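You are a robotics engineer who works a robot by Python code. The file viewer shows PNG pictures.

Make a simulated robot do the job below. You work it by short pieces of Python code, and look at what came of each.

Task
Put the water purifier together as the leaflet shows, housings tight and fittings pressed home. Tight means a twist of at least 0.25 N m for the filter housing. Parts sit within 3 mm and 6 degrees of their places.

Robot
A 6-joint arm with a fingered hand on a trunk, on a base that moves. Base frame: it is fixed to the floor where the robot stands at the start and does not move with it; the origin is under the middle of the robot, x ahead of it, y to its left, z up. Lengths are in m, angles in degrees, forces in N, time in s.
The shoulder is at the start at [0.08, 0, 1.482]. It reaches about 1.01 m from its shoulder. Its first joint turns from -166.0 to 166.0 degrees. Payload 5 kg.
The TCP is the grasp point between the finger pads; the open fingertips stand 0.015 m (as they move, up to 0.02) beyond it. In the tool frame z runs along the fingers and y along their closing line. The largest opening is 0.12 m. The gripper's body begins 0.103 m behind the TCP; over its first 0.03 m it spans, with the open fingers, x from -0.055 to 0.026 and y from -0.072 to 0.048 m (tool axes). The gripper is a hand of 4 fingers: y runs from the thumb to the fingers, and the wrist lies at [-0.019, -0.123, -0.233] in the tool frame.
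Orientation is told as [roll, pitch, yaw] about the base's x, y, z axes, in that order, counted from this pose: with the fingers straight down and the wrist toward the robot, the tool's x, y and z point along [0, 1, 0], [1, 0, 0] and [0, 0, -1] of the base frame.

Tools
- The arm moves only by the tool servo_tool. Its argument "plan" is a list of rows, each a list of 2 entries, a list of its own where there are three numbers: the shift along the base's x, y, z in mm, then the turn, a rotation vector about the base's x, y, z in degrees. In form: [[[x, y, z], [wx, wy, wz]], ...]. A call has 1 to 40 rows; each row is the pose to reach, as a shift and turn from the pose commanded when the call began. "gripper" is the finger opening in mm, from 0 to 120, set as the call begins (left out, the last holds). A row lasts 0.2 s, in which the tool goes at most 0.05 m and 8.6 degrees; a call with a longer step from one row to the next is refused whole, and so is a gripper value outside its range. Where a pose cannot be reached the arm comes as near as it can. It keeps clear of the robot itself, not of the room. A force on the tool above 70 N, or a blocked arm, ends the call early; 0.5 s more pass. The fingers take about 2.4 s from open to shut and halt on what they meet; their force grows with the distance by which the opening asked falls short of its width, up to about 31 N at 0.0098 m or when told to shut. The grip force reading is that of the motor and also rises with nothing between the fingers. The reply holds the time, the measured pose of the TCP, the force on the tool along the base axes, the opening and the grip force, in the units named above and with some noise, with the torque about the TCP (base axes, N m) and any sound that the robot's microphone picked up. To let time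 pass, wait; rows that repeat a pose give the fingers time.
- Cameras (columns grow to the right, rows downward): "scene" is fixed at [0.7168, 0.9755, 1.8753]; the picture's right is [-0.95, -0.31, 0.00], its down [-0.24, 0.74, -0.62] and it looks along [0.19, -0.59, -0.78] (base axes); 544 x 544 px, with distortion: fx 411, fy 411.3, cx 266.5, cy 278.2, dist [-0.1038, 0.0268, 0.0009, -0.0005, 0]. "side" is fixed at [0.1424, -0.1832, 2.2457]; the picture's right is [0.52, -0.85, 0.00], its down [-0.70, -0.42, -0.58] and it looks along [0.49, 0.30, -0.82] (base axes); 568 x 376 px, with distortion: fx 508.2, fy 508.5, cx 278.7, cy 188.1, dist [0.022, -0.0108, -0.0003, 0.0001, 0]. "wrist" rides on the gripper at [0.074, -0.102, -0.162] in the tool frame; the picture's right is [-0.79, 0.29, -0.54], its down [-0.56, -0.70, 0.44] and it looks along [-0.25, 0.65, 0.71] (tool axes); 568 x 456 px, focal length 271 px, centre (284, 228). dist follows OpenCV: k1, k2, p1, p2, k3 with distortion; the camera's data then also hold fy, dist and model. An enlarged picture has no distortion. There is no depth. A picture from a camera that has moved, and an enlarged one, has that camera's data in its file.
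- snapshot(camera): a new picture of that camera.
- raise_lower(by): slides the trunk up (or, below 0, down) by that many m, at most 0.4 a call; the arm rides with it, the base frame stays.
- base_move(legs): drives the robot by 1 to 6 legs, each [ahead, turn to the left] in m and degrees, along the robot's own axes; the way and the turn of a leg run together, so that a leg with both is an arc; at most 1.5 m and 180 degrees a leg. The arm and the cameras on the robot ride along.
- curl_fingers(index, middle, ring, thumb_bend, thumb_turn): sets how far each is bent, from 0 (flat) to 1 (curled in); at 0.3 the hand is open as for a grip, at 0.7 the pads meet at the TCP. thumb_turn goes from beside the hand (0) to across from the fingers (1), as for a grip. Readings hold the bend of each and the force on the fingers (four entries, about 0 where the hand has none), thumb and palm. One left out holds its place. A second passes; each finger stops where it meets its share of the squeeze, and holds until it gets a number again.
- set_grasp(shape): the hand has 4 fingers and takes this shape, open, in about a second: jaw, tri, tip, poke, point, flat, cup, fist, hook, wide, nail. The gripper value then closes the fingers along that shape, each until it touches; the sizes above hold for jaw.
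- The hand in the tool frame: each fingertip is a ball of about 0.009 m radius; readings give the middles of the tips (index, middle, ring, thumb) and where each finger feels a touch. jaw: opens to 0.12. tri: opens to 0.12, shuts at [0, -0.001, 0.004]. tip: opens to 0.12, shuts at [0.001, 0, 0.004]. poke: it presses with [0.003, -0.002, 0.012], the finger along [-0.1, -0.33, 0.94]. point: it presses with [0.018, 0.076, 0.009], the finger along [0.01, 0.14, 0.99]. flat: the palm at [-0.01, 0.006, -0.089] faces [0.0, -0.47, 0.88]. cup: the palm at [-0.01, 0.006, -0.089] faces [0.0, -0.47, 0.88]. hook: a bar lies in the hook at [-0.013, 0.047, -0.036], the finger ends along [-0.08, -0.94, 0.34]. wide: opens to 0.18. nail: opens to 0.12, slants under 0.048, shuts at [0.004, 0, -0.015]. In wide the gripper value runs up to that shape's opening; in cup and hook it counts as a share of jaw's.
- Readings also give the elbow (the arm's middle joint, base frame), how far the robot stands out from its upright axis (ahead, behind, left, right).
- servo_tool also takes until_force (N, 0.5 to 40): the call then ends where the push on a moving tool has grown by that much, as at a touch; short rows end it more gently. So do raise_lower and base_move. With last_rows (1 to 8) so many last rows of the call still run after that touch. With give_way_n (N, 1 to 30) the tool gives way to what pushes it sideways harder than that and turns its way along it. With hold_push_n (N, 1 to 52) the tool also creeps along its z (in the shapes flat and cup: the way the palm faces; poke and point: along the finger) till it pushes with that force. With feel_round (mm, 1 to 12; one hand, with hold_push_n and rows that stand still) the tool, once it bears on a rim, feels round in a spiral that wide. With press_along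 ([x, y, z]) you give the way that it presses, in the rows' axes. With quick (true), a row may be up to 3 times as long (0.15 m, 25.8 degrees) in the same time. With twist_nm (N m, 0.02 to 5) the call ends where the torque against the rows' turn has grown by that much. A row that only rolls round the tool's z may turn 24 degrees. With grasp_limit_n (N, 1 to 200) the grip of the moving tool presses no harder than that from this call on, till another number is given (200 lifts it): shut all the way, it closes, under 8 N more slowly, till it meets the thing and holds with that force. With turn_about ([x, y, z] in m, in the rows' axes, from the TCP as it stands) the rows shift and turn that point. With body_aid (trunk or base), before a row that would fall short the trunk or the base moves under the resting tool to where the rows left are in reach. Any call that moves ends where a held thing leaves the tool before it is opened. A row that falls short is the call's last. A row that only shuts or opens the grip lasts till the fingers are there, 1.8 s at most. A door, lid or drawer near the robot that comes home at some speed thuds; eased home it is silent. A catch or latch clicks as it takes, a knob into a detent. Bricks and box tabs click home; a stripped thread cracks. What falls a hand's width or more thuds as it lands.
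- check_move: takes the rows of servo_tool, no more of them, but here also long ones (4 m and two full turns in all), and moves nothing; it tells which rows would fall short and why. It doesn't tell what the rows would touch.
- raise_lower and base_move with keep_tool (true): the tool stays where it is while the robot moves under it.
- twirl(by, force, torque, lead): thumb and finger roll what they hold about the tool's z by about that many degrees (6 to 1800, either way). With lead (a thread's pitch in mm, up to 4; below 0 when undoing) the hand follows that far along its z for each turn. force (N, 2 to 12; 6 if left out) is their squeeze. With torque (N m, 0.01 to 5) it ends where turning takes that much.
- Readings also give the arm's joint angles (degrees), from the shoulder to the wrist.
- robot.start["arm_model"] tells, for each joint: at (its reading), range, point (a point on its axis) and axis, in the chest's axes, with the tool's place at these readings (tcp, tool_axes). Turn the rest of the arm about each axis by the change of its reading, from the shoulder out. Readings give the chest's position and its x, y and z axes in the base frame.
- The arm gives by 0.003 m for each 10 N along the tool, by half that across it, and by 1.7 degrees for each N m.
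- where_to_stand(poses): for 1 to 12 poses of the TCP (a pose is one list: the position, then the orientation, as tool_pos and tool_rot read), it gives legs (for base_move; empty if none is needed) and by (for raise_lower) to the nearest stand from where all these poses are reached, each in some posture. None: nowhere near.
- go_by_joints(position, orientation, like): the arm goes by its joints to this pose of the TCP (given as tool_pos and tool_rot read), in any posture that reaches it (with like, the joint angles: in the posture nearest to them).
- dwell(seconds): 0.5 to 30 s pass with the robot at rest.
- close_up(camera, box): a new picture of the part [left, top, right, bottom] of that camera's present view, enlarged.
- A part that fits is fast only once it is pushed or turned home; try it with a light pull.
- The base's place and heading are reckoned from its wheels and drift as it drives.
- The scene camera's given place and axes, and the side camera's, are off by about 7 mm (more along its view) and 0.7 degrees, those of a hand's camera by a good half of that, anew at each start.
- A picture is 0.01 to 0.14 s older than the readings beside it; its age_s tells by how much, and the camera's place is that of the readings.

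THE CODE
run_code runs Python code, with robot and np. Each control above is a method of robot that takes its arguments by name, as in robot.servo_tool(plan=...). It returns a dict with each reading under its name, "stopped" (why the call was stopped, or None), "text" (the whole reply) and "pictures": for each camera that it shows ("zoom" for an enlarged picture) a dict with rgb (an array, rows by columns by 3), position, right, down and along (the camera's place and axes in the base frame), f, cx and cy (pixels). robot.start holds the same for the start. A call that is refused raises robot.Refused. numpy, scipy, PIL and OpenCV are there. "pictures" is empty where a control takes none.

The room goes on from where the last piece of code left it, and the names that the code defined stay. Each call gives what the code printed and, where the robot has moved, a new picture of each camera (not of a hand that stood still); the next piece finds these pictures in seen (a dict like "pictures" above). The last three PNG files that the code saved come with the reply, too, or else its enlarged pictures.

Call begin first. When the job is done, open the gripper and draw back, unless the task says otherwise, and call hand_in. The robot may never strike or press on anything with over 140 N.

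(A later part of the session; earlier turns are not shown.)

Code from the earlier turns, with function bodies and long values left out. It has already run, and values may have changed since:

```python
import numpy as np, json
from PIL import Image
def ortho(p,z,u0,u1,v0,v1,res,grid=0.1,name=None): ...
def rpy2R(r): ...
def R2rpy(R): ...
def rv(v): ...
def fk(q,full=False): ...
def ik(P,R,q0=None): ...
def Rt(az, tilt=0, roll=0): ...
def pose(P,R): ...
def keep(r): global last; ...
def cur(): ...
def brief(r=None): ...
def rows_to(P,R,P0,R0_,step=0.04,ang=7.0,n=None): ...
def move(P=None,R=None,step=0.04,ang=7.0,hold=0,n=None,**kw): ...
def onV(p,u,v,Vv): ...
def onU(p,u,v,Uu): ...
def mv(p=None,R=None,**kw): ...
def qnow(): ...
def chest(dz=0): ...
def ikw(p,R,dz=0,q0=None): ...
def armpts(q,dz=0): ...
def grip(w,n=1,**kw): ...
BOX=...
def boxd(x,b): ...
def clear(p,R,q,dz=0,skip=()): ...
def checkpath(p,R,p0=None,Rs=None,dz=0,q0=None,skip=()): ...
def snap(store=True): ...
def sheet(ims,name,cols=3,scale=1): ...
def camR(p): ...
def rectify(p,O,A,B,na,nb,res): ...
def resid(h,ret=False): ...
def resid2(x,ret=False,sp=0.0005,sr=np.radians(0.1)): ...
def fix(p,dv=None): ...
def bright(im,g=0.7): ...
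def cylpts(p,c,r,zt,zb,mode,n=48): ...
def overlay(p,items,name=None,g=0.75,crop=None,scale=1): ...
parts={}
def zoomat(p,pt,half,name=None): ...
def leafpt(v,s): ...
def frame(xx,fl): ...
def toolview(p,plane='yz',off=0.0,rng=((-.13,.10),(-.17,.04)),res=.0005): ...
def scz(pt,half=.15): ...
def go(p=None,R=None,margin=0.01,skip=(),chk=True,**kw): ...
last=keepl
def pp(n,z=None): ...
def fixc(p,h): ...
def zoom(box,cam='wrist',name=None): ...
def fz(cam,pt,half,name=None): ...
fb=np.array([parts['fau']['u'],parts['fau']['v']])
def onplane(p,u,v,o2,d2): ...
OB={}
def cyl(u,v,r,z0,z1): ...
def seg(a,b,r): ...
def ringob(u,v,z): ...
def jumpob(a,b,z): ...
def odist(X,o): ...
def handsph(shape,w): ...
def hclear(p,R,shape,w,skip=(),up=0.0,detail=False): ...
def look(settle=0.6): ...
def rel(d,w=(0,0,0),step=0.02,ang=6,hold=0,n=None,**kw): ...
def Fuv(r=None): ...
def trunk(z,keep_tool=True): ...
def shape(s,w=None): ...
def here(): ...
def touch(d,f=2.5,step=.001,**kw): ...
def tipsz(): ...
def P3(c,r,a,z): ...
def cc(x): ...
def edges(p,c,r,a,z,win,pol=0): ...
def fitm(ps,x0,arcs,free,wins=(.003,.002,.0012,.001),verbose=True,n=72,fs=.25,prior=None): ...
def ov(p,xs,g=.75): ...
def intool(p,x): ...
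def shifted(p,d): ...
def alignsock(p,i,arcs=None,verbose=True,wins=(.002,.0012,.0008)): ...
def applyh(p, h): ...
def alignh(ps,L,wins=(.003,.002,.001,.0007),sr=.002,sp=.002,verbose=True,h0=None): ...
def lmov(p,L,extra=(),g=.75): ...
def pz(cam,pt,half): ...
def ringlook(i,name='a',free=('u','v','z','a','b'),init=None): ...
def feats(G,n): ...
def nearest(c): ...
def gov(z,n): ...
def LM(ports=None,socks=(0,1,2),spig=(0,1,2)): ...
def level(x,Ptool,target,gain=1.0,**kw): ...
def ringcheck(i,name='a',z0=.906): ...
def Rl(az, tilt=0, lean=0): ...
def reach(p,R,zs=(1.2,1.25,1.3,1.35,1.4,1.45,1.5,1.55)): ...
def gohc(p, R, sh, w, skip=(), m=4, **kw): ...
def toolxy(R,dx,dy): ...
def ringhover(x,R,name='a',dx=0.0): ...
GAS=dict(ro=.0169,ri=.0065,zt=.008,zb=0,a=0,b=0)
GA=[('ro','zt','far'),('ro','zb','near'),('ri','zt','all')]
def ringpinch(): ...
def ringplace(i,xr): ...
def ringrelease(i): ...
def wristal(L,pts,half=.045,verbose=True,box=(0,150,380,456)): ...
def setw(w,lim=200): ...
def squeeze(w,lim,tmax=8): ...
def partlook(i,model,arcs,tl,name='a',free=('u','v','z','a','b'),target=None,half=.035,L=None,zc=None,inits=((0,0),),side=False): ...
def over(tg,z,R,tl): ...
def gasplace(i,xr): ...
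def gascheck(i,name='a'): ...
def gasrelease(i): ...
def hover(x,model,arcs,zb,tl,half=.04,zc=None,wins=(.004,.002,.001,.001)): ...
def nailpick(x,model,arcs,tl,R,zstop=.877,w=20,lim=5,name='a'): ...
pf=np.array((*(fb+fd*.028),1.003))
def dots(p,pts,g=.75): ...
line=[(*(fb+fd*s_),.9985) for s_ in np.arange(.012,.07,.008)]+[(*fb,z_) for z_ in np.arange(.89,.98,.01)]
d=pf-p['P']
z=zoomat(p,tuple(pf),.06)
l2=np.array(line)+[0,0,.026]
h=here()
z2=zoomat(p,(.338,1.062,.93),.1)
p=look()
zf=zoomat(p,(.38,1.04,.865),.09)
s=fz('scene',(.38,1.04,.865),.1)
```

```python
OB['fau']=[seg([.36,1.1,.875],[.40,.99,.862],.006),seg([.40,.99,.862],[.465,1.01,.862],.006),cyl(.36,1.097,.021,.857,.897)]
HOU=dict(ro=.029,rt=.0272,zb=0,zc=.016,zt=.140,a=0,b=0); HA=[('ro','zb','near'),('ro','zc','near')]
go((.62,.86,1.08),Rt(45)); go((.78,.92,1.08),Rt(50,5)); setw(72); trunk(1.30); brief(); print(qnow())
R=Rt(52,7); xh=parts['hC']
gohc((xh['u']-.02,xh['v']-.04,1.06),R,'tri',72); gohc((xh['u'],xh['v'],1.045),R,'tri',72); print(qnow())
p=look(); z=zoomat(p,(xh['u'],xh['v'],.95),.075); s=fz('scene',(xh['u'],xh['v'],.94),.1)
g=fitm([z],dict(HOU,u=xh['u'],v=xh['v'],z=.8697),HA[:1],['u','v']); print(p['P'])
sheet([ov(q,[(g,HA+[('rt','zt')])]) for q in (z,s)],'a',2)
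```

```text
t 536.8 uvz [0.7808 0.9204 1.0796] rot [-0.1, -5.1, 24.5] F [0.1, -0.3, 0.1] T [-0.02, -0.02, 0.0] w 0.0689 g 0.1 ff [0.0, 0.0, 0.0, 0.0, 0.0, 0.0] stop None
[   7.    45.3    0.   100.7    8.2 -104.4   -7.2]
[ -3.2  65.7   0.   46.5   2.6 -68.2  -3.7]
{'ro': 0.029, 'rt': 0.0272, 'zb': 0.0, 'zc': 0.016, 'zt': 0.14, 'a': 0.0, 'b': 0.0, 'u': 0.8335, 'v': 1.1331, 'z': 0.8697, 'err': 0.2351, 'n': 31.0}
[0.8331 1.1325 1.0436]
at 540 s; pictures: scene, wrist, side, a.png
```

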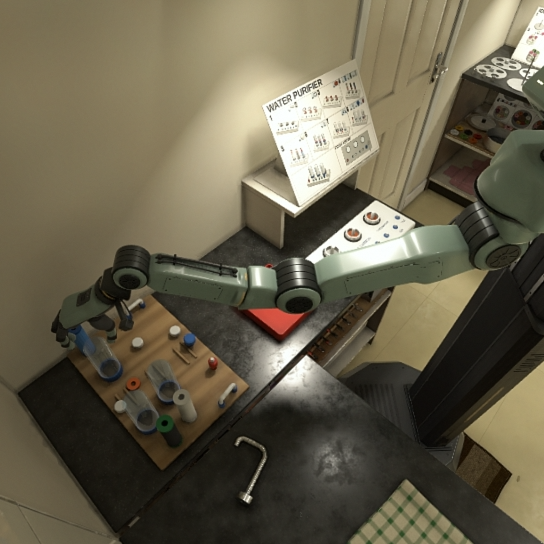

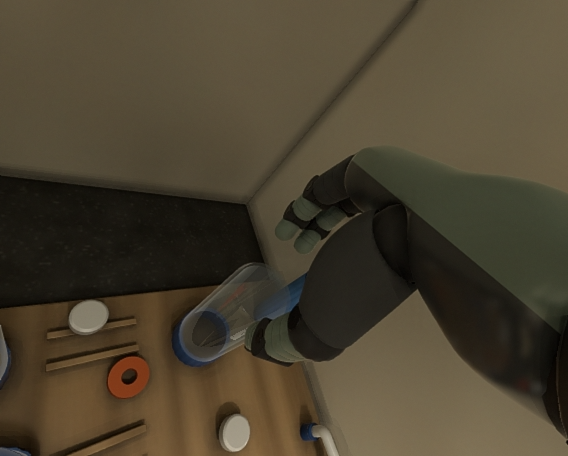

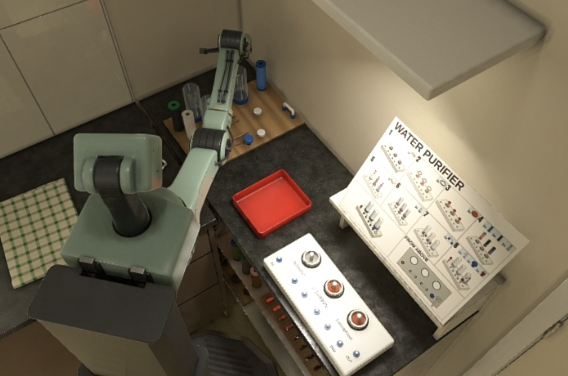

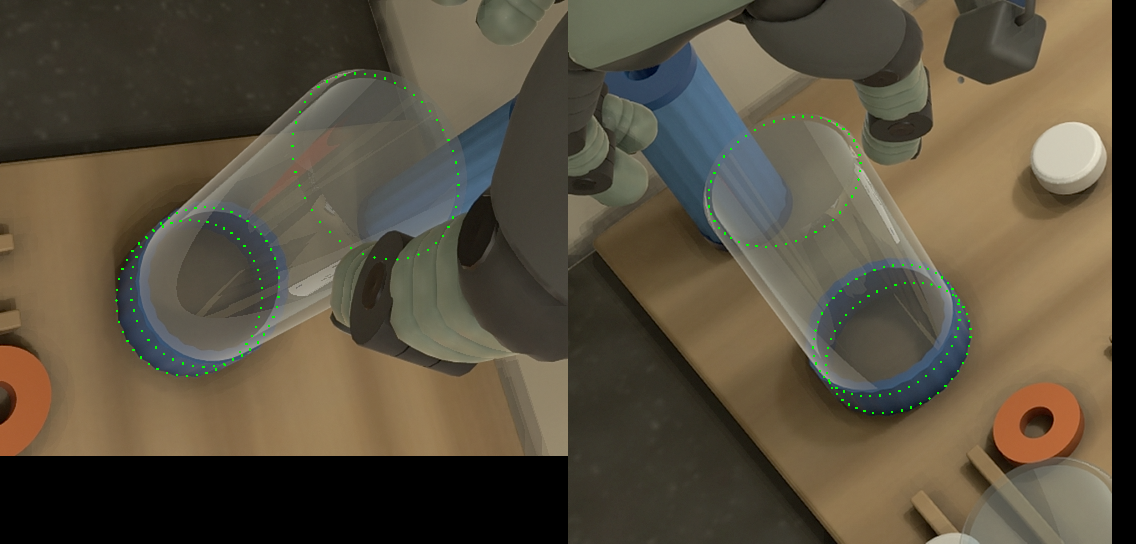

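```python
def held(minf=1.5):
    ff=last['finger forces']; ok=ff[4]>minf and (ff[0]+ff[1]+ff[2])>minf
    if not ok: brief(); raise RuntimeError('not held')
def carry(p,R=None,**kw):
    kw.setdefault('step',.025); kw.setdefault('ang',4); w0=last['width']; r=go(p,R,**kw); held()
    if r['stopped']: raise RuntimeError(r['stopped'])
    if abs(last['width']-w0)>.002: print('width changed',w0,last['width'])
    return r
rel([.0004,.0006,.994-1.0436],step=.007,until_force=3); brief(); assert not last['stopped']
squeeze(0,6); squeeze(0,16); print(last['fingertips'])
rel([0,0,.006],step=.002); rel([0,0,.02],step=.005); keep(robot.dwell(seconds=1.5)); brief(); held()
p=look(); z=zoomat(p,(xh['u'],xh['v'],.95),.075); s=fz('scene',(xh['u'],xh['v'],.96),.1)
g=fitm([z,s],dict(HOU,ro=.0293,zc=.019,u=xh['u'],v=xh['v'],z=.8957),HA[:1],['u','v','z']); print(p['P'],intool(p,g))
sheet([ov(q,[(g,HA+[('rt','zt')])]) for q in (z,s)],'a',2,.8)
```

```text
t 542.1 uvz [0.8343 1.1344 0.9943] rot [-0.1, -7.3, 26.3] F [-0.6, -0.7, 0.1] T [-0.02, 0.04, -0.04] w 0.0689 g 0.0 ff [0.0, 0.1, 0.0, 0.0, 0.1, 0.1] stop None
t 544.4 uvz [0.8341 1.1342 0.9947] rot [-0.1, -7.3, 26.3] F [-0.1, 0.0, 0.2] T [0.03, 0.01, -0.03] w 0.0501 g 6.0 ff [2.5, 3.0, 0.0, 0.1, 5.9, 0.0] stop None
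[[10.7, 32.8, 5.3], [-0.2, -36.8, 3.2]]
t 545.6 uvz [0.8341 1.1342 0.9944] rot [-0.1, -7.1, 26.3] F [-0.2, -0.7, -0.1] T [-0.02, 0.02, 0.01] w 0.0486 g 15.6 ff [7.5, 7.5, 0.0, 0.0, 15.4, 0.0] stop None
[[11.1, 31.9, 4.8], [0.0, -36.7, 3.4]]
[[0.0111, 0.0319, 0.0048], [-0.0111, 0.0334, 0.0045], [-0.0331, -0.0049, -0.0778], [0.0, -0.0367, 0.0034]]
t 549.3 uvz [0.8345 1.133  1.0189] rot [-0.2, -7.1, 26.3] F [0.1, -0.2, -0.9] T [-0.03, 0.01, 0.03] w 0.0484 g 15.8 ff [7.6, 7.6, 0.1, 0.1, 15.1, 0.0] stop None
{'ro': 0.0293, 'rt': 0.0272, 'zb': 0.0, 'zc': 0.019, 'zt': 0.14, 'a': 0.0, 'b': 0.0, 'u': 0.8377, 'v': 1.1348, 'z': 0.8893, 'err': 0.2001, 'n': 64.0}
[0.8348 1.1324 1.0195] [-0.0005 -0.0126  0.1296]
at 550 s; pictures: scene, wrist, side, a.png
```

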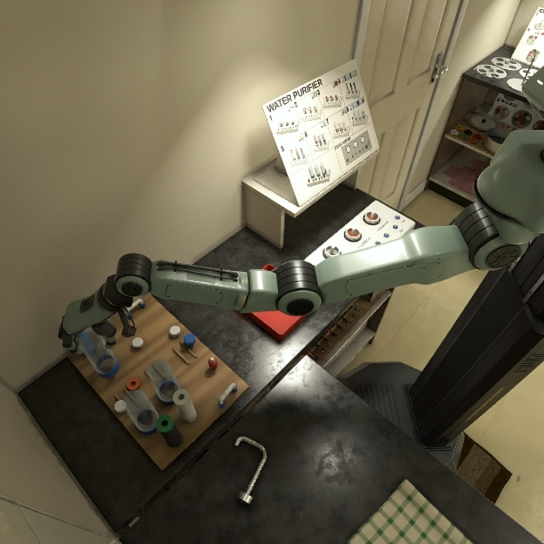

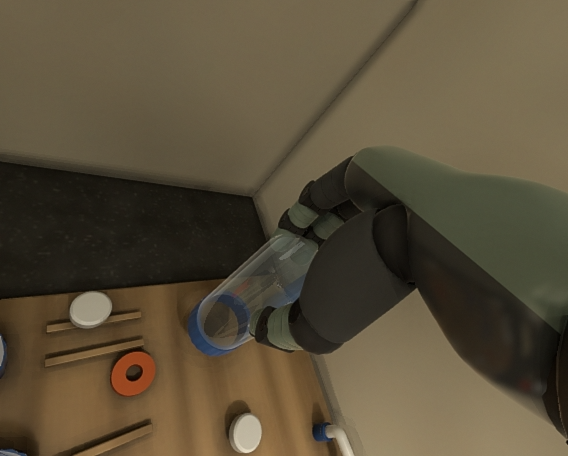

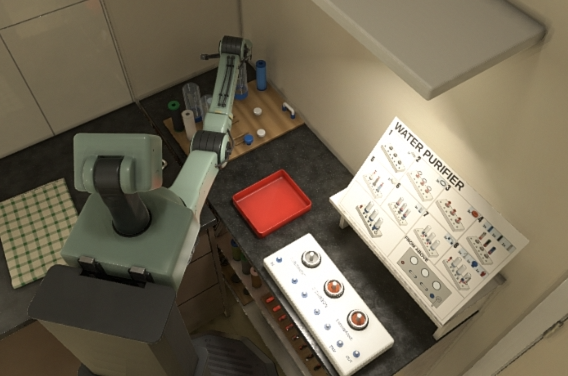

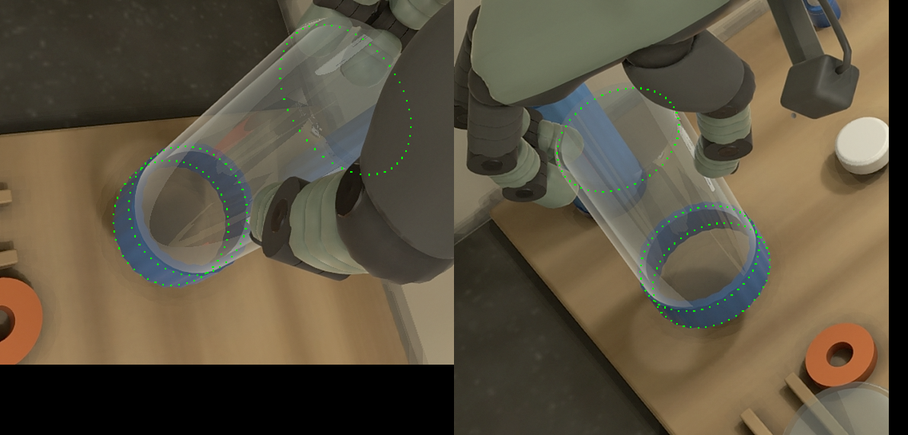

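```python
del OB['hC']
h=here(); carry((h[0],h[1],1.06),step=.015); carry((.84,.86,1.06),Rt(40,7)); trunk(1.42); held(); carry((.855,.68,1.04),Rt(22,7)); 
rel([0,0,.995-here()[2]],step=.006,until_force=3); brief()
if not last['stopped']: touch([0,0,-.025],f=3); brief()
p=look(); s=fz('scene',(.855,.68,.93),.11); sd=fz('side',(.855,.68,.93),.11)
g=fitm([s,sd],dict(HOU,ro=.0293,zc=.019,u=.857,v=.681,z=.8577),HA[:1],['u','v'],wins=(.005,.003,.002,.001)); print(p['P'])
sheet([ov(q,[(g,HA+[('rt','zt')])]) for q in (s,sd)],'a',2,.8)
```

```text
t 560.1 uvz [0.8546 0.681  0.9956] rot [-0.1, -6.9, -3.5] F [0.2, -0.3, -1.1] T [-0.01, -0.01, 0.02] w 0.0479 g 15.6 ff [8.5, 7.9, 0.0, 0.0, 15.0, 0.1] stop None
t 563.7 uvz [0.8542 0.6805 0.9815] rot [0.0, -7.0, -3.7] F [0.3, 1.4, 0.4] T [0.0, -0.04, 0.0] w 0.0479 g 16.2 ff [8.6, 8.0, 0.1, 0.1, 15.1, 0.1] stop stopped in row 16: the force on the tool changed by as much as was asked; the commanded pose now lies on the row's line, as far along as the tool got
{'ro': 0.0293, 'rt': 0.0272, 'zb': 0.0, 'zc': 0.019, 'zt': 0.14, 'a': 0.0, 'b': 0.0, 'u': 0.8565, 'v': 0.6832, 'z': 0.8577, 'err': 0.317, 'n': 71.0}
[0.8553 0.6802 0.9828]
at 564 s; pictures: scene, wrist, side, a.png
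```

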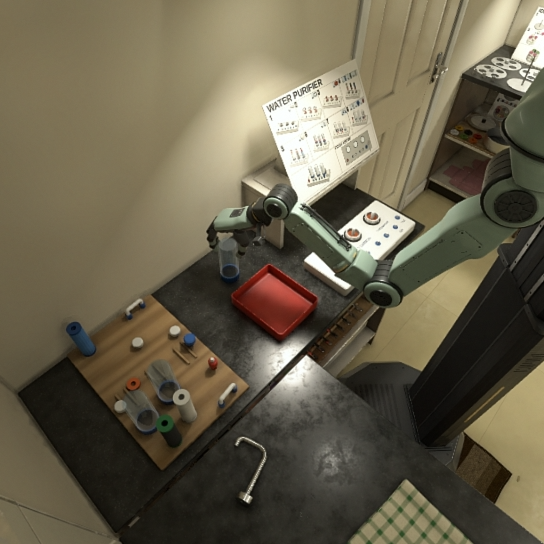

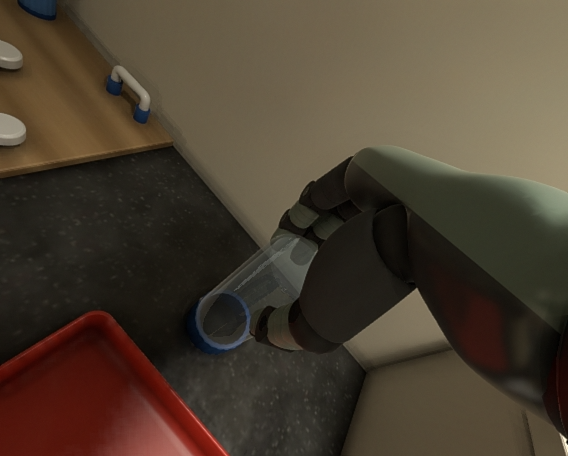

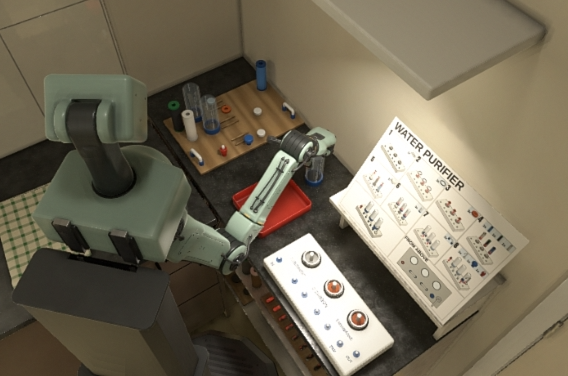

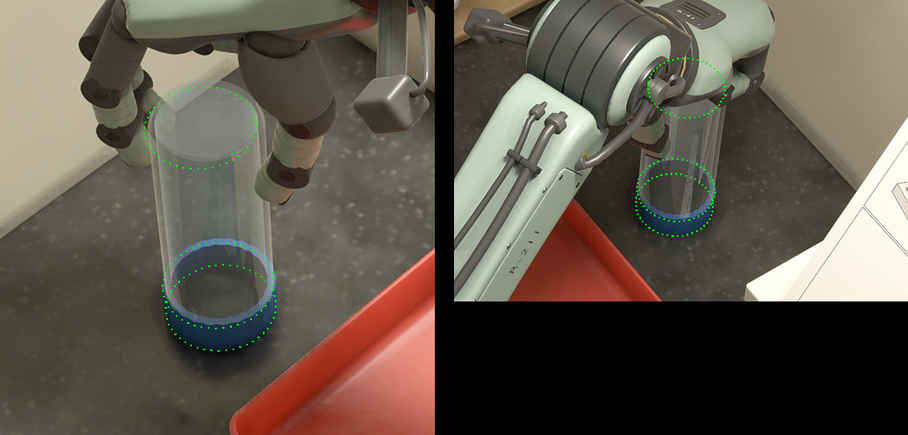

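```python
rel([0,0,-.0007],n=1); grip(56,2,grasp_limit_n=200); setw(70); rel([0,0,.055],step=.012)
p=look(); z=zoomat(p,(.856,.683,.93),.075); g=fitm([z,fz('scene',(.855,.68,.93),.11)],dict(HOU,ro=.0293,zc=.019,u=.857,v=.683,z=.8577),HA[:1],['u','v']); parts['hC']=g
OB['hC']=[cyl(g['u'],g['v'],.0295,.857,1.002)]
x=parts['gasC']; tl=(.003,0,-.008)
for rem in [(),('hA',),('hA','hB')]:
    res=[]
    for az in range(10,101,5):
        for lean in (-15,-8,0,8):
            R=Rl(az,0,lean); p_=over((x['u'],x['v']),.875,R,tl); c=hclear(p_,R,'nail',38,skip=('gasC','board','top','rails')+rem,up=.16); rl=hclear(p_,R,'nail',38,skip=[k for k in list(OB)+list(BOX) if k!='rails'])[0]
            res.append((min(c[0],rl+6),c,rl,az,lean))
    res.sort(reverse=True); print('gas',rem,res[:3])
    xc=parts['capC']; res=[]
    for az in range(20,101,10):
        for tilt in (0,10,20):
          for lean in (-15,0):
            R=Rl(az,tilt,lean); p_=over((xc['u'],xc['v']),.885,R,(0,0,.0045)); c=hclear(p_,R,'tip',38,skip=('capC','board','top','rails','gasC')+rem,up=.16)
            if c[0]>3 and reach(p_,R,zs=(1.2,)): res.append((c,az,tilt,lean))
    print('cap',rem,sorted(res,reverse=True)[:4])
```

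```text
{'ro': 0.0293, 'rt': 0.0272, 'zb': 0.0, 'zc': 0.019, 'zt': 0.14, 'a': 0.0, 'b': 0.0, 'u': 0.8557, 'v': 0.683, 'z': 0.8577, 'err': 0.2264, 'n': 58.0}
gas () [(7.1, (7.1, 'hA'), 3.2, 40, -15), (7.1, (7.1, 'hA'), 2.7, 45, -15), (7.1, (7.1, 'hA'), 1.9, 50, -15)]
cap () [((28.1, 'hB'), 70, 0, -15), ((19.7, 'hA'), 60, 0, -15), ((17.6, 'hB'), 80, 0, 0), ((16.5, 'hA'), 90, 0, 0)]
gas ('hA',) [(13.9, (13.9, 'hB'), 8.6, 25, -15), (12.1, (20.0, 'hB'), 6.1, 30, -15), (11.1, (11.1, 'hB'), 5.6, 35, -8)]
cap ('hA',) [((35.2, 'hB'), 90, 20, -15), ((31.7, 'hB'), 80, 10, -15), ((30.7, 'hB'), 80, 20, -15), ((28.1, 'hB'), 70, 0, -15)]
gas ('hA', 'hB') [(24.0, (42.7, 'capC'), 18.0, 10, -8), (23.2, (41.5, 'capC'), 17.2, 10, 0), (22.5, (40.2, 'capC'), 16.5, 10, 8)]
cap ('hA', 'hB') [((72.8, 'white'), 70, 0, -15), ((69.1, 'white'), 90, 20, -15), ((68.1, 'white'), 60, 0, -15), ((67.8, 'white'), 50, 0, -15)]
at 572 s; pictures: scene, wrist, side, 940_zoom.png, 941_zoom.png
```

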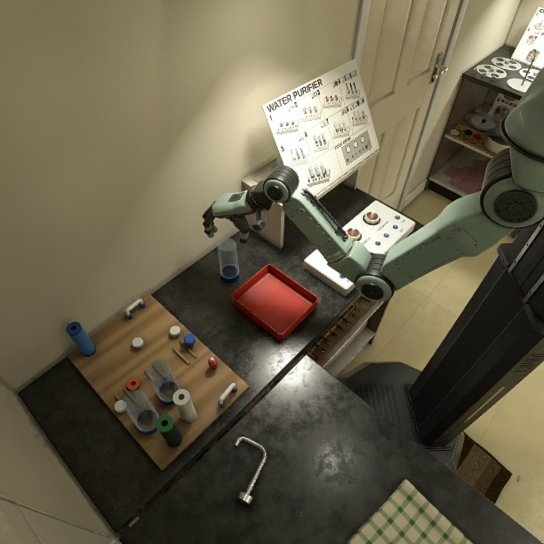

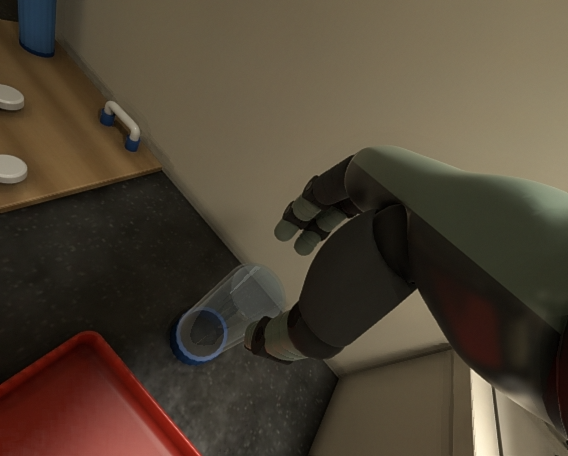

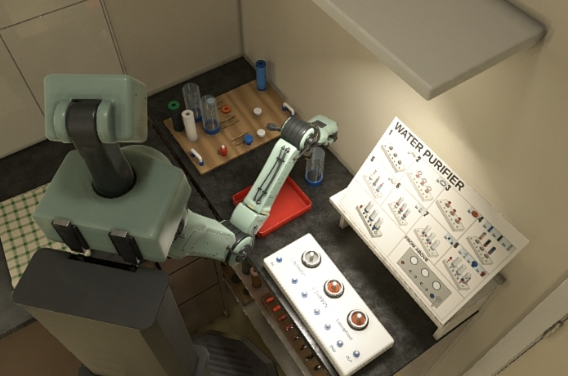

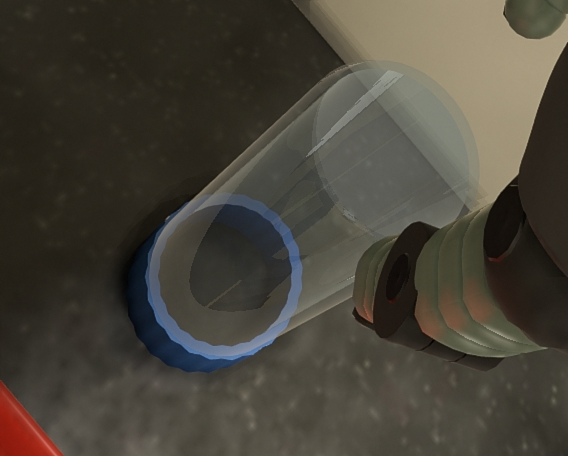

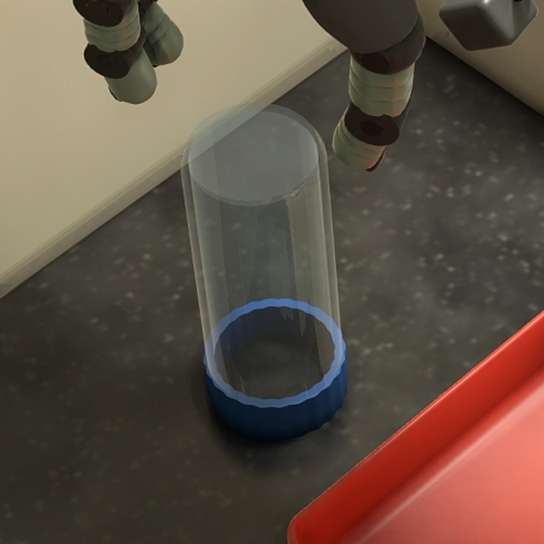

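```python
HOU.update(ro=.0293,zc=.019,rt=.0278)
def houpick(n,R,zb,lim=16,name='a'):
    x=parts[n]; zt=zb+.1425
    gohc((x['u'],x['v'],zt+.03),R,'tri',70)
    p=look(); z=zoomat(p,(x['u'],x['v'],zb+.07),.075)
    g=fitm([z],dict(HOU,u=x['u'],v=x['v'],z=zb),HA[:1],['u','v'],verbose=False)
    d=np.array([g['u'],g['v'],zt-.018])-p['P']-toolxy(R,0,-.001); print('corr',(d*1000).round(1),g['err'],g['n'])
    if np.linalg.norm(d[:2])>.005: d[:2]=np.array([x['u'],x['v']])-p['P'][:2]; print('using map')
    rel([d[0],d[1],0],n=1); rel([0,0,d[2]],step=.007,until_force=3); assert not last['stopped']
    squeeze(0,6); squeeze(0,lim)
    rel([0,0,.006],step=.002); rel([0,0,.015],step=.005); held(); del OB[n]
    Image.fromarray(ov(z,[(g,HA+[('rt','zt')])])).save(name+'.png')
print([(az,hclear((parts['hA']['u'],parts['hA']['v'],.994),Rt(az),'tri',70,skip=('hA',),up=.06)) for az in range(0,91,15)])
go((.80,.72,1.06),Rt(25)); go((.69,.98,1.07),Rt(30))
houpick('hA',Rt(30),.8697)
h=here(); carry((h[0],h[1],1.065),step=.015); carry((.75,.86,1.065),Rt(30)); carry((.855,.795,1.04),Rt(30))
rel([0,0,.995-here()[2]],step=.006,until_force=3); brief()
if not last['stopped']: touch([0,0,-.025],f=3); brief()
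if last['stopped'] and abs(here()[2]-.982)<.004:
    rel([0,0,-.0007],n=1); grip(56,2,grasp_limit_n=200); setw(70); rel([0,0,.055],step=.012)
    p=look(); z=zoomat(p,(.856,.795,.93),.075); s=fz('scene',(.855,.795,.93),.11); g=fitm([z,s],dict(HOU,u=.855,v=.795,z=.8577),HA[:1],['u','v']); parts['hA']=g
    OB['hA']=[cyl(g['u'],g['v'],.0295,.857,1.002)]
    sheet([ov(q,[(g,HA+[('rt','zt')])]) for q in (z,s)],'b',2,.6)
```

```text
[(0, (3.2, 'white')), (15, (7.5, 'white')), (30, (16.6, 'white')), (45, (25.6, 'hB')), (60, (13.3, 'hB')), (75, (2.4, 'hB')), (90, (-2.8, 'hB'))]
corr [ -1.4  -0.2 -48. ] 0.14413107469204012 15
t 581.3 uvz [0.6745 1.0608 0.9938] rot [0.0, 0.0, 4.5] F [-0.9, -0.9, 0.1] T [0.02, -0.01, -0.03] w 0.0495 g 5.9 ff [2.6, 3.3, 0.0, 0.0, 6.2, 0.1] stop None
[[11.4, 31.5, 5.6], [0.1, -37.0, 4.2]]
t 582.5 uvz [0.6744 1.0609 0.9936] rot [0.0, 0.0, 4.5] F [0.2, -0.5, -0.5] T [0.01, 0.0, -0.02] w 0.0483 g 15.7 ff [6.6, 7.9, 0.1, 0.0, 14.9, 0.0] stop None
[[11.6, 31.8, 5.5], [0.2, -35.6, 2.4]]
STOPPED stopped in row 4: the held thing left the tool; the commanded pose is now the measured one
t 586.9 uvz [0.6939 1.0053 1.0671] rot [0.0, 0.0, 4.1] F [-0.4, 0.8, -0.3] T [-0.01, 0.01, 0.01] w 0.0233 g 0.0 ff [0.0, 0.0, 0.0, 0.0, 0.0, 0.0] stop stopped in row 4: the held thing left the tool; the commanded pose is now the measured one
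Traceback (most recent call last):
  File "code81", line 17, in <module>
    h=here(); carry((h[0],h[1],1.065),step=.015); carry((.75,.86,1.065),Rt(30)); carry((.855,.795,1.04),Rt(30))
                                                  ~~~~~^^^^^^^^^^^^^^^^^^^^^^^^
  File "code78", line 6, in carry
    kw.setdefault('step',.025); kw.setdefault('ang',4); w0=last['width']; r=go(p,R,**kw); held()
                                                                                          ~~~~^^
  File "code78", line 4, in held
    if not ok: brief(); raise RuntimeError('not held')
                        ^^^^^^^^^^^^^^^^^^^^^^^^^^^^^^
RuntimeError: not held
at 587 s; pictures: scene, wrist, side, a.png
```

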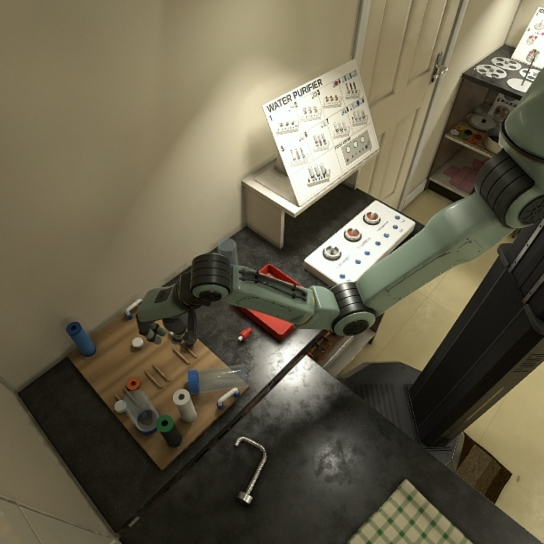

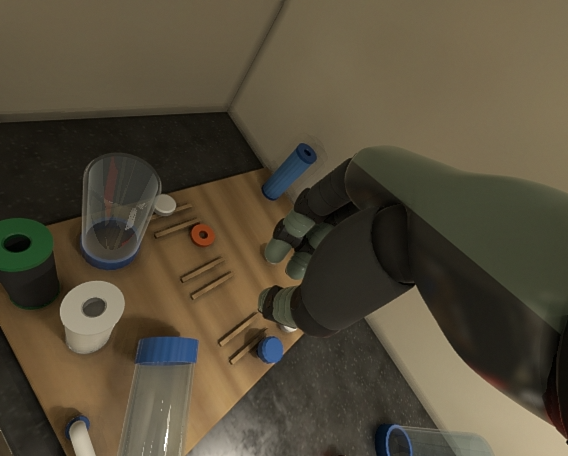

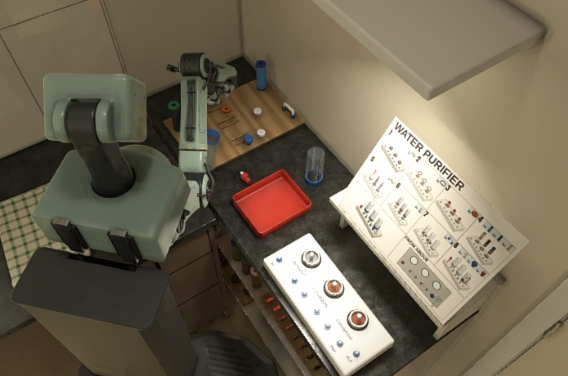

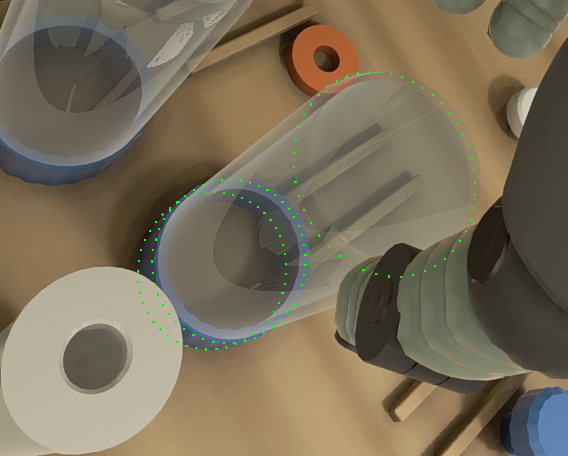

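```python
print(last['text'])
setw(70); go((.74,.80,1.10),Rt(55)); keep(robot.dwell(seconds=2))
p=look(); s=fz('scene',(.67,.94,.89),.17); sd=fz('side',(.67,.94,.89),.14); z=zoomat(p,(.65,.96,.89),.12)
sheet([bright(q['rgb']) for q in (z,s,sd)],'a',3)
ortho(s,.885,.52,.82,.76,1.12,.0005,grid=.05,name='b');
```

```text
clock: 586.9
tool_pos: [1.0612, 0.6049, 1.0671]
tool_rot: [0.0, 0.0, 4.1]
ft_force: [-0.4, 0.8, -0.3]
torque: [-0.01, 0.01, 0.01]
width: 0.0233
grip_force: 0.0
shape: tri
bend: [0.62, 0.63, 0.95, 0.62, 1.0]
finger forces: [0.0, 0.0, 0.0, 0.0, 0.0, 0.0]
fingertips: [[0.0124, 0.0207, 0.0054], [-0.011, 0.0202, 0.0051], [-0.0331, -0.0079, -0.0657], [0.0002, -0.0206, 0.0033]]
joint angles: [-10.1, 36.1, 0.0, 93.1, -15.0, -94.7, 19.6]
elbow: [0.6893, 0.4337, 1.1116]
joints allow a turn about the tool's z of: [70.0, -120.0]
trunk travel left (down, up): [-0.7, 0.14]
robot x, y, heading: [0.3787, 0.2735, 19.6]
stands out: [0.819, 0.296, 0.338, 0.338]
chest position: [0.3786, 0.2749, 1.4208]
chest axes: [[0.9433, 0.332, -0.0007], [-0.332, 0.9433, -0.0016], [0.0001, 0.0017, 1.0]]
stopped in row 4: the held thing left the tool; the commanded pose is now the measured one
at 598 s; pictures: scene, wrist, side, a.png, b.png
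```

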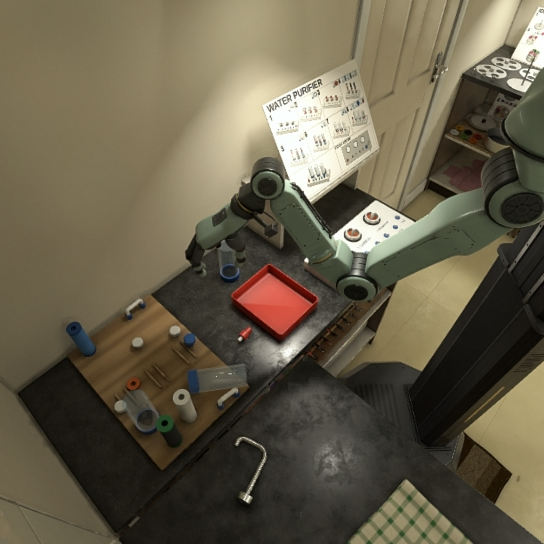

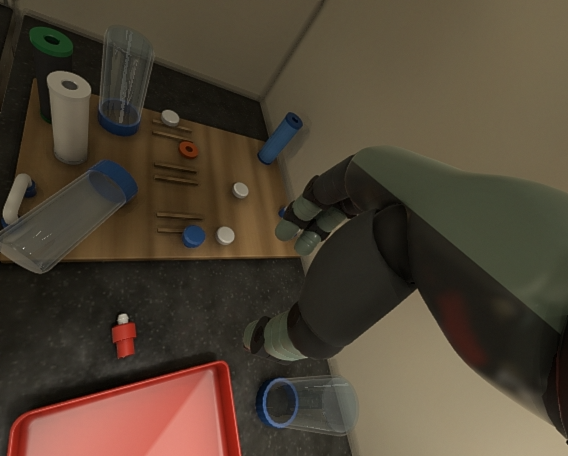

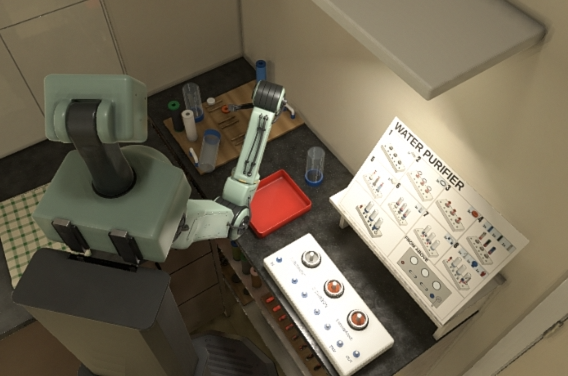

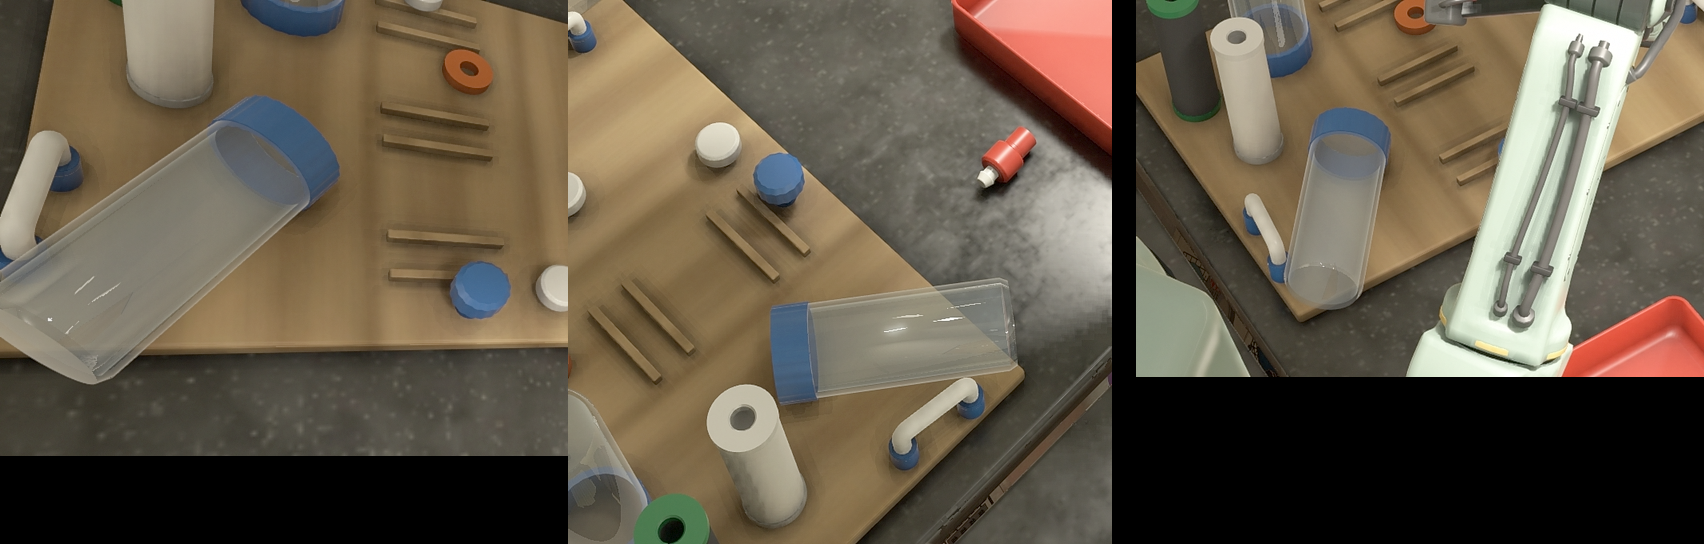

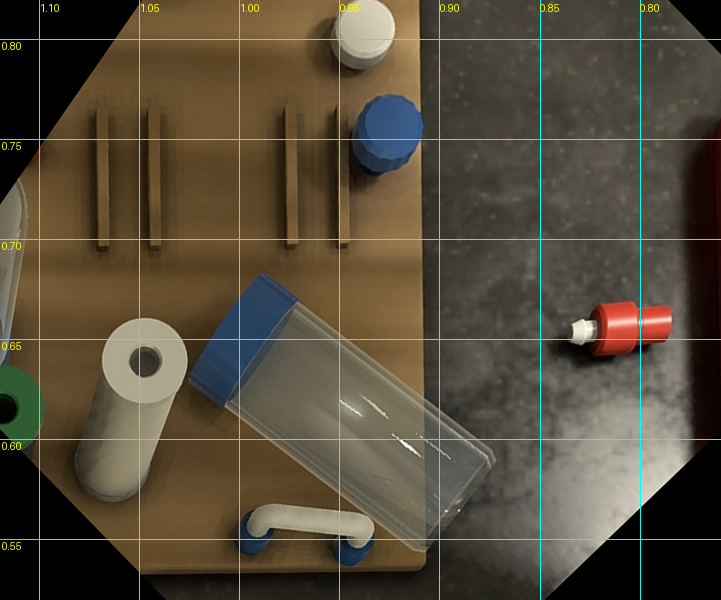

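```python
OB['hA']=[seg([.648,.995,.899],[.58,.912,.898],.034)]; OB['inl']=[seg([.66,.79,.868],[.655,.835,.868],.012)]
x=parts['hC']; R=Rt(22)
gohc((.82,.72,1.07),R,'tri',70); gohc((x['u'],x['v'],1.03),R,'tri',70)
p=look(); z=zoomat(p,(x['u'],x['v'],.93),.075); g=fitm([z],dict(HOU,u=x['u'],v=x['v'],z=.8577),HA[:1],['u','v'],verbose=False)
d=np.array([g['u'],g['v'],.8577+.1425-.018])-p['P']-toolxy(R,0,-.001); print(d*1000)
rel([d[0],d[1],0],n=1); rel([0,0,d[2]],step=.007,until_force=3); assert not last['stopped']
squeeze(0,6); squeeze(0,16); ims=[]
def st(tag):
    print(tag,last['clock'],last['width'],last['grip_force'],last['finger forces'],(np.array(last['fingertips'])[[0,1,3]]*1000).round(1).tolist(),last['stopped'])
    ims.append(bright(fz('scene',(x['u'],x['v'],.94),.11)['rgb']))
st('grip'); rel([0,0,.004],step=.002); st('lift')
for k in range(2): keep(robot.dwell(seconds=5)); st('wait')
for dx,dy in [(-.025,0),(.025,0),(0,-.015),(0,.015)]:
    rel(toolxy(R,dx,dy),step=.025); st('move'); held()
sheet(ims,'a',4,.6)
```

```text
[  1.3618   0.6193 -49.4901]
t 607.0 uvz [0.8566 0.6831 0.9822] rot [0.3, 0.0, -3.6] F [-0.8, 0.4, 0.1] T [0.0, 0.01, -0.01] w 0.0493 g 5.8 ff [2.7, 3.0, 0.0, 0.1, 5.8, 0.0] stop None
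[[10.7, 32.3, 5.0], [-0.5, -37.6, 4.3]]
t 608.2 uvz [0.8566 0.6831 0.982 ] rot [0.2, -0.2, -3.5] F [0.3, -0.2, 0.0] T [0.01, 0.01, -0.01] w 0.0475 g 15.9 ff [7.6, 8.5, 0.0, 0.0, 16.2, 0.0] stop None
[[11.7, 30.4, 5.3], [1.9, -37.5, 2.8]]
grip 608.2 0.0475 15.9 [7.6, 8.5, 0.0, 0.0, 16.2, 0.0] [[11.7, 30.4, 5.3], [-12.1, 30.8, 4.8], [1.9, -37.5, 2.8]] None
lift 608.9 0.0475 15.6 [7.6, 8.4, 0.0, 0.0, 16.1, 0.0] [[11.7, 30.4, 5.3], [-12.1, 30.8, 4.8], [1.9, -37.5, 2.8]] None
wait 613.9 0.0475 15.7 [7.4, 9.2, 0.0, 0.0, 16.7, 0.0] [[11.7, 30.4, 5.3], [-10.4, 31.6, 3.8], [1.9, -37.5, 2.8]] None
wait 618.9 0.0475 16.2 [7.5, 9.2, 0.2, 0.0, 16.7, 0.0] [[11.7, 30.4, 5.3], [-10.4, 31.6, 3.8], [1.9, -37.5, 2.8]] None
move 619.6 0.0475 15.9 [7.7, 9.2, 0.1, 0.1, 16.8, 0.0] [[11.7, 30.4, 5.3], [-10.4, 31.6, 3.8], [1.9, -37.5, 2.8]] None
move 620.4 0.0475 15.9 [7.6, 9.4, 0.1, 0.0, 16.7, 0.1] [[11.7, 30.4, 5.3], [-10.4, 31.6, 3.8], [1.9, -37.5, 2.8]] None
move 621.0 0.0475 15.9 [7.6, 9.3, 0.1, 0.0, 16.8, 0.1] [[11.7, 30.4, 5.3], [-10.4, 31.6, 3.8], [1.9, -37.5, 2.8]] None
move 621.7 0.0475 15.9 [8.7, 9.1, 0.0, 0.0, 16.4, 0.0] [[12.4, 31.3, 4.8], [-12.1, 30.8, 3.9], [1.9, -37.5, 2.8]] None
at 622 s; pictures: scene, wrist, side, a.png
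```

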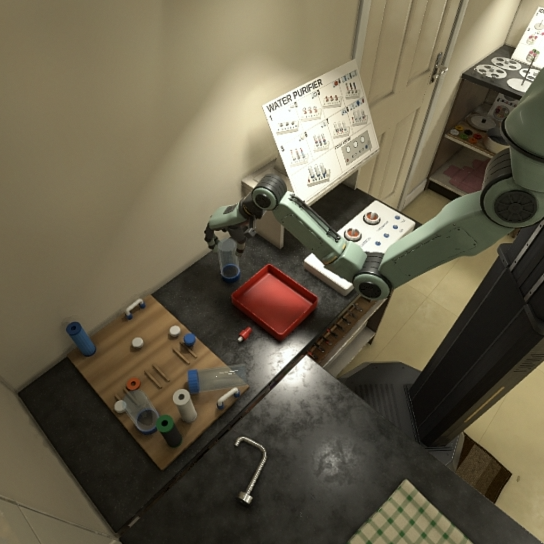

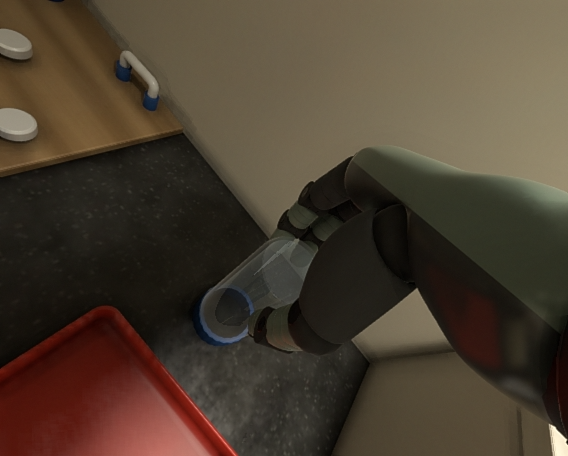

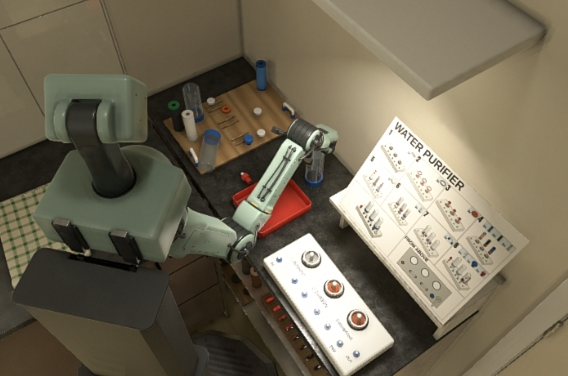

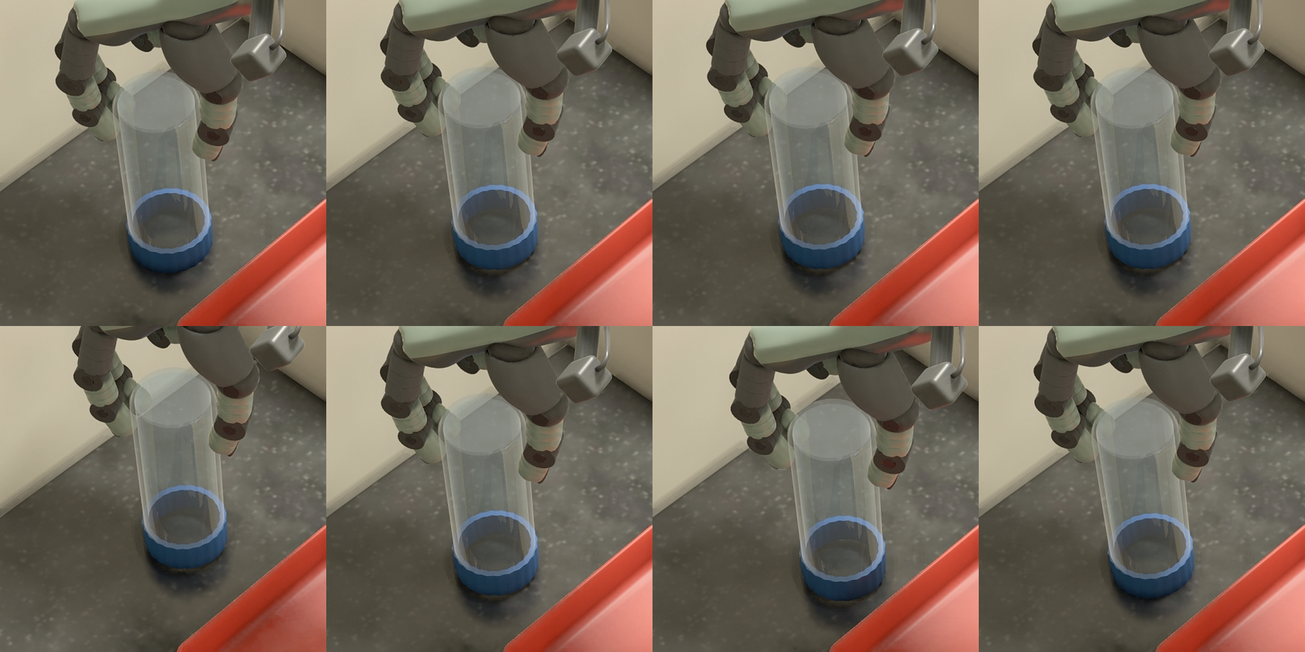

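```python
touch([0,0,-.010],f=3); brief(); rel([0,0,-.0005],n=1); grip(56,2,grasp_limit_n=200); setw(70); rel([0,0,.055],step=.012)
go((.78,.80,1.07),Rt(35)); shape('nail'); setw(39)
x=parts['gasC']; tl=(.003,0,-.009); res=[]
for az in range(15,51,5):
    for lean in (-12,-8,-4,0):
        R=Rl(az,0,lean); p_=over((x['u'],x['v']),.876,R,tl); c=hclear(p_,R,'nail',39,skip=('gasC','board','top','rails'),up=.16); rl=hclear(p_,R,'nail',39,skip=[k for k in list(OB)+list(BOX) if k!='rails'])[0]
        res.append((min(c[0],rl+4),c,rl,az,lean))
res.sort(reverse=True); print(res[:6]); R=Rl(res[0][3],0,res[0][4]); print(reach(over((x['u'],x['v']),.876,R,tl),R))
go((.79,.93,1.06),R); trunk(1.30)
gohc(over((x['u'],x['v']),1.05,R,tl),R,'nail',39); gohc(over((x['u'],x['v']),.91,R,tl),R,'nail',39,step=.015)
g,d,z=hover(x,GAS,GA,.8697,tl); print(qnow())
sheet([ov(z,[(g,GA)]),bright(fz('scene',(.76,1.11,.92),.1)['rgb'])],'a',2,.7)
```

```text
t 622.9 uvz [0.8564 0.6825 0.9847] rot [0.4, -0.1, -3.6] F [-0.1, -0.1, 1.1] T [0.01, 0.02, 0.01] w 0.0471 g 16.2 ff [8.6, 9.3, 0.1, 0.1, 16.7, 0.0] stop stopped in row 3: the force on the tool changed by as much as was asked; the commanded pose now lies on the row's line, as far along as the tool got
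[(10.7, (13.3, 'hB'), 6.7, 30, -12), (9.5, (11.0, 'hB'), 5.5, 35, -8), (8.8, (19.8, 'hB'), 4.8, 35, -12), (8.7, (9.6, 'hB'), 4.7, 40, -4), (8.3, (8.3, 'hB'), 9.3, 25, -12), (8.2, (18.1, 'hB'), 4.2, 40, -8)]
[1.2, 1.25, 1.3, 1.35, 1.4]
seen 0.7618 1.1123 err 0.1 107 corr [-1.1 -0.1  0. ]
[ -7.   48.1   0.   59.5  -4.5 -68.9  26.3]
at 639 s; pictures: scene, wrist, side, a.png
```

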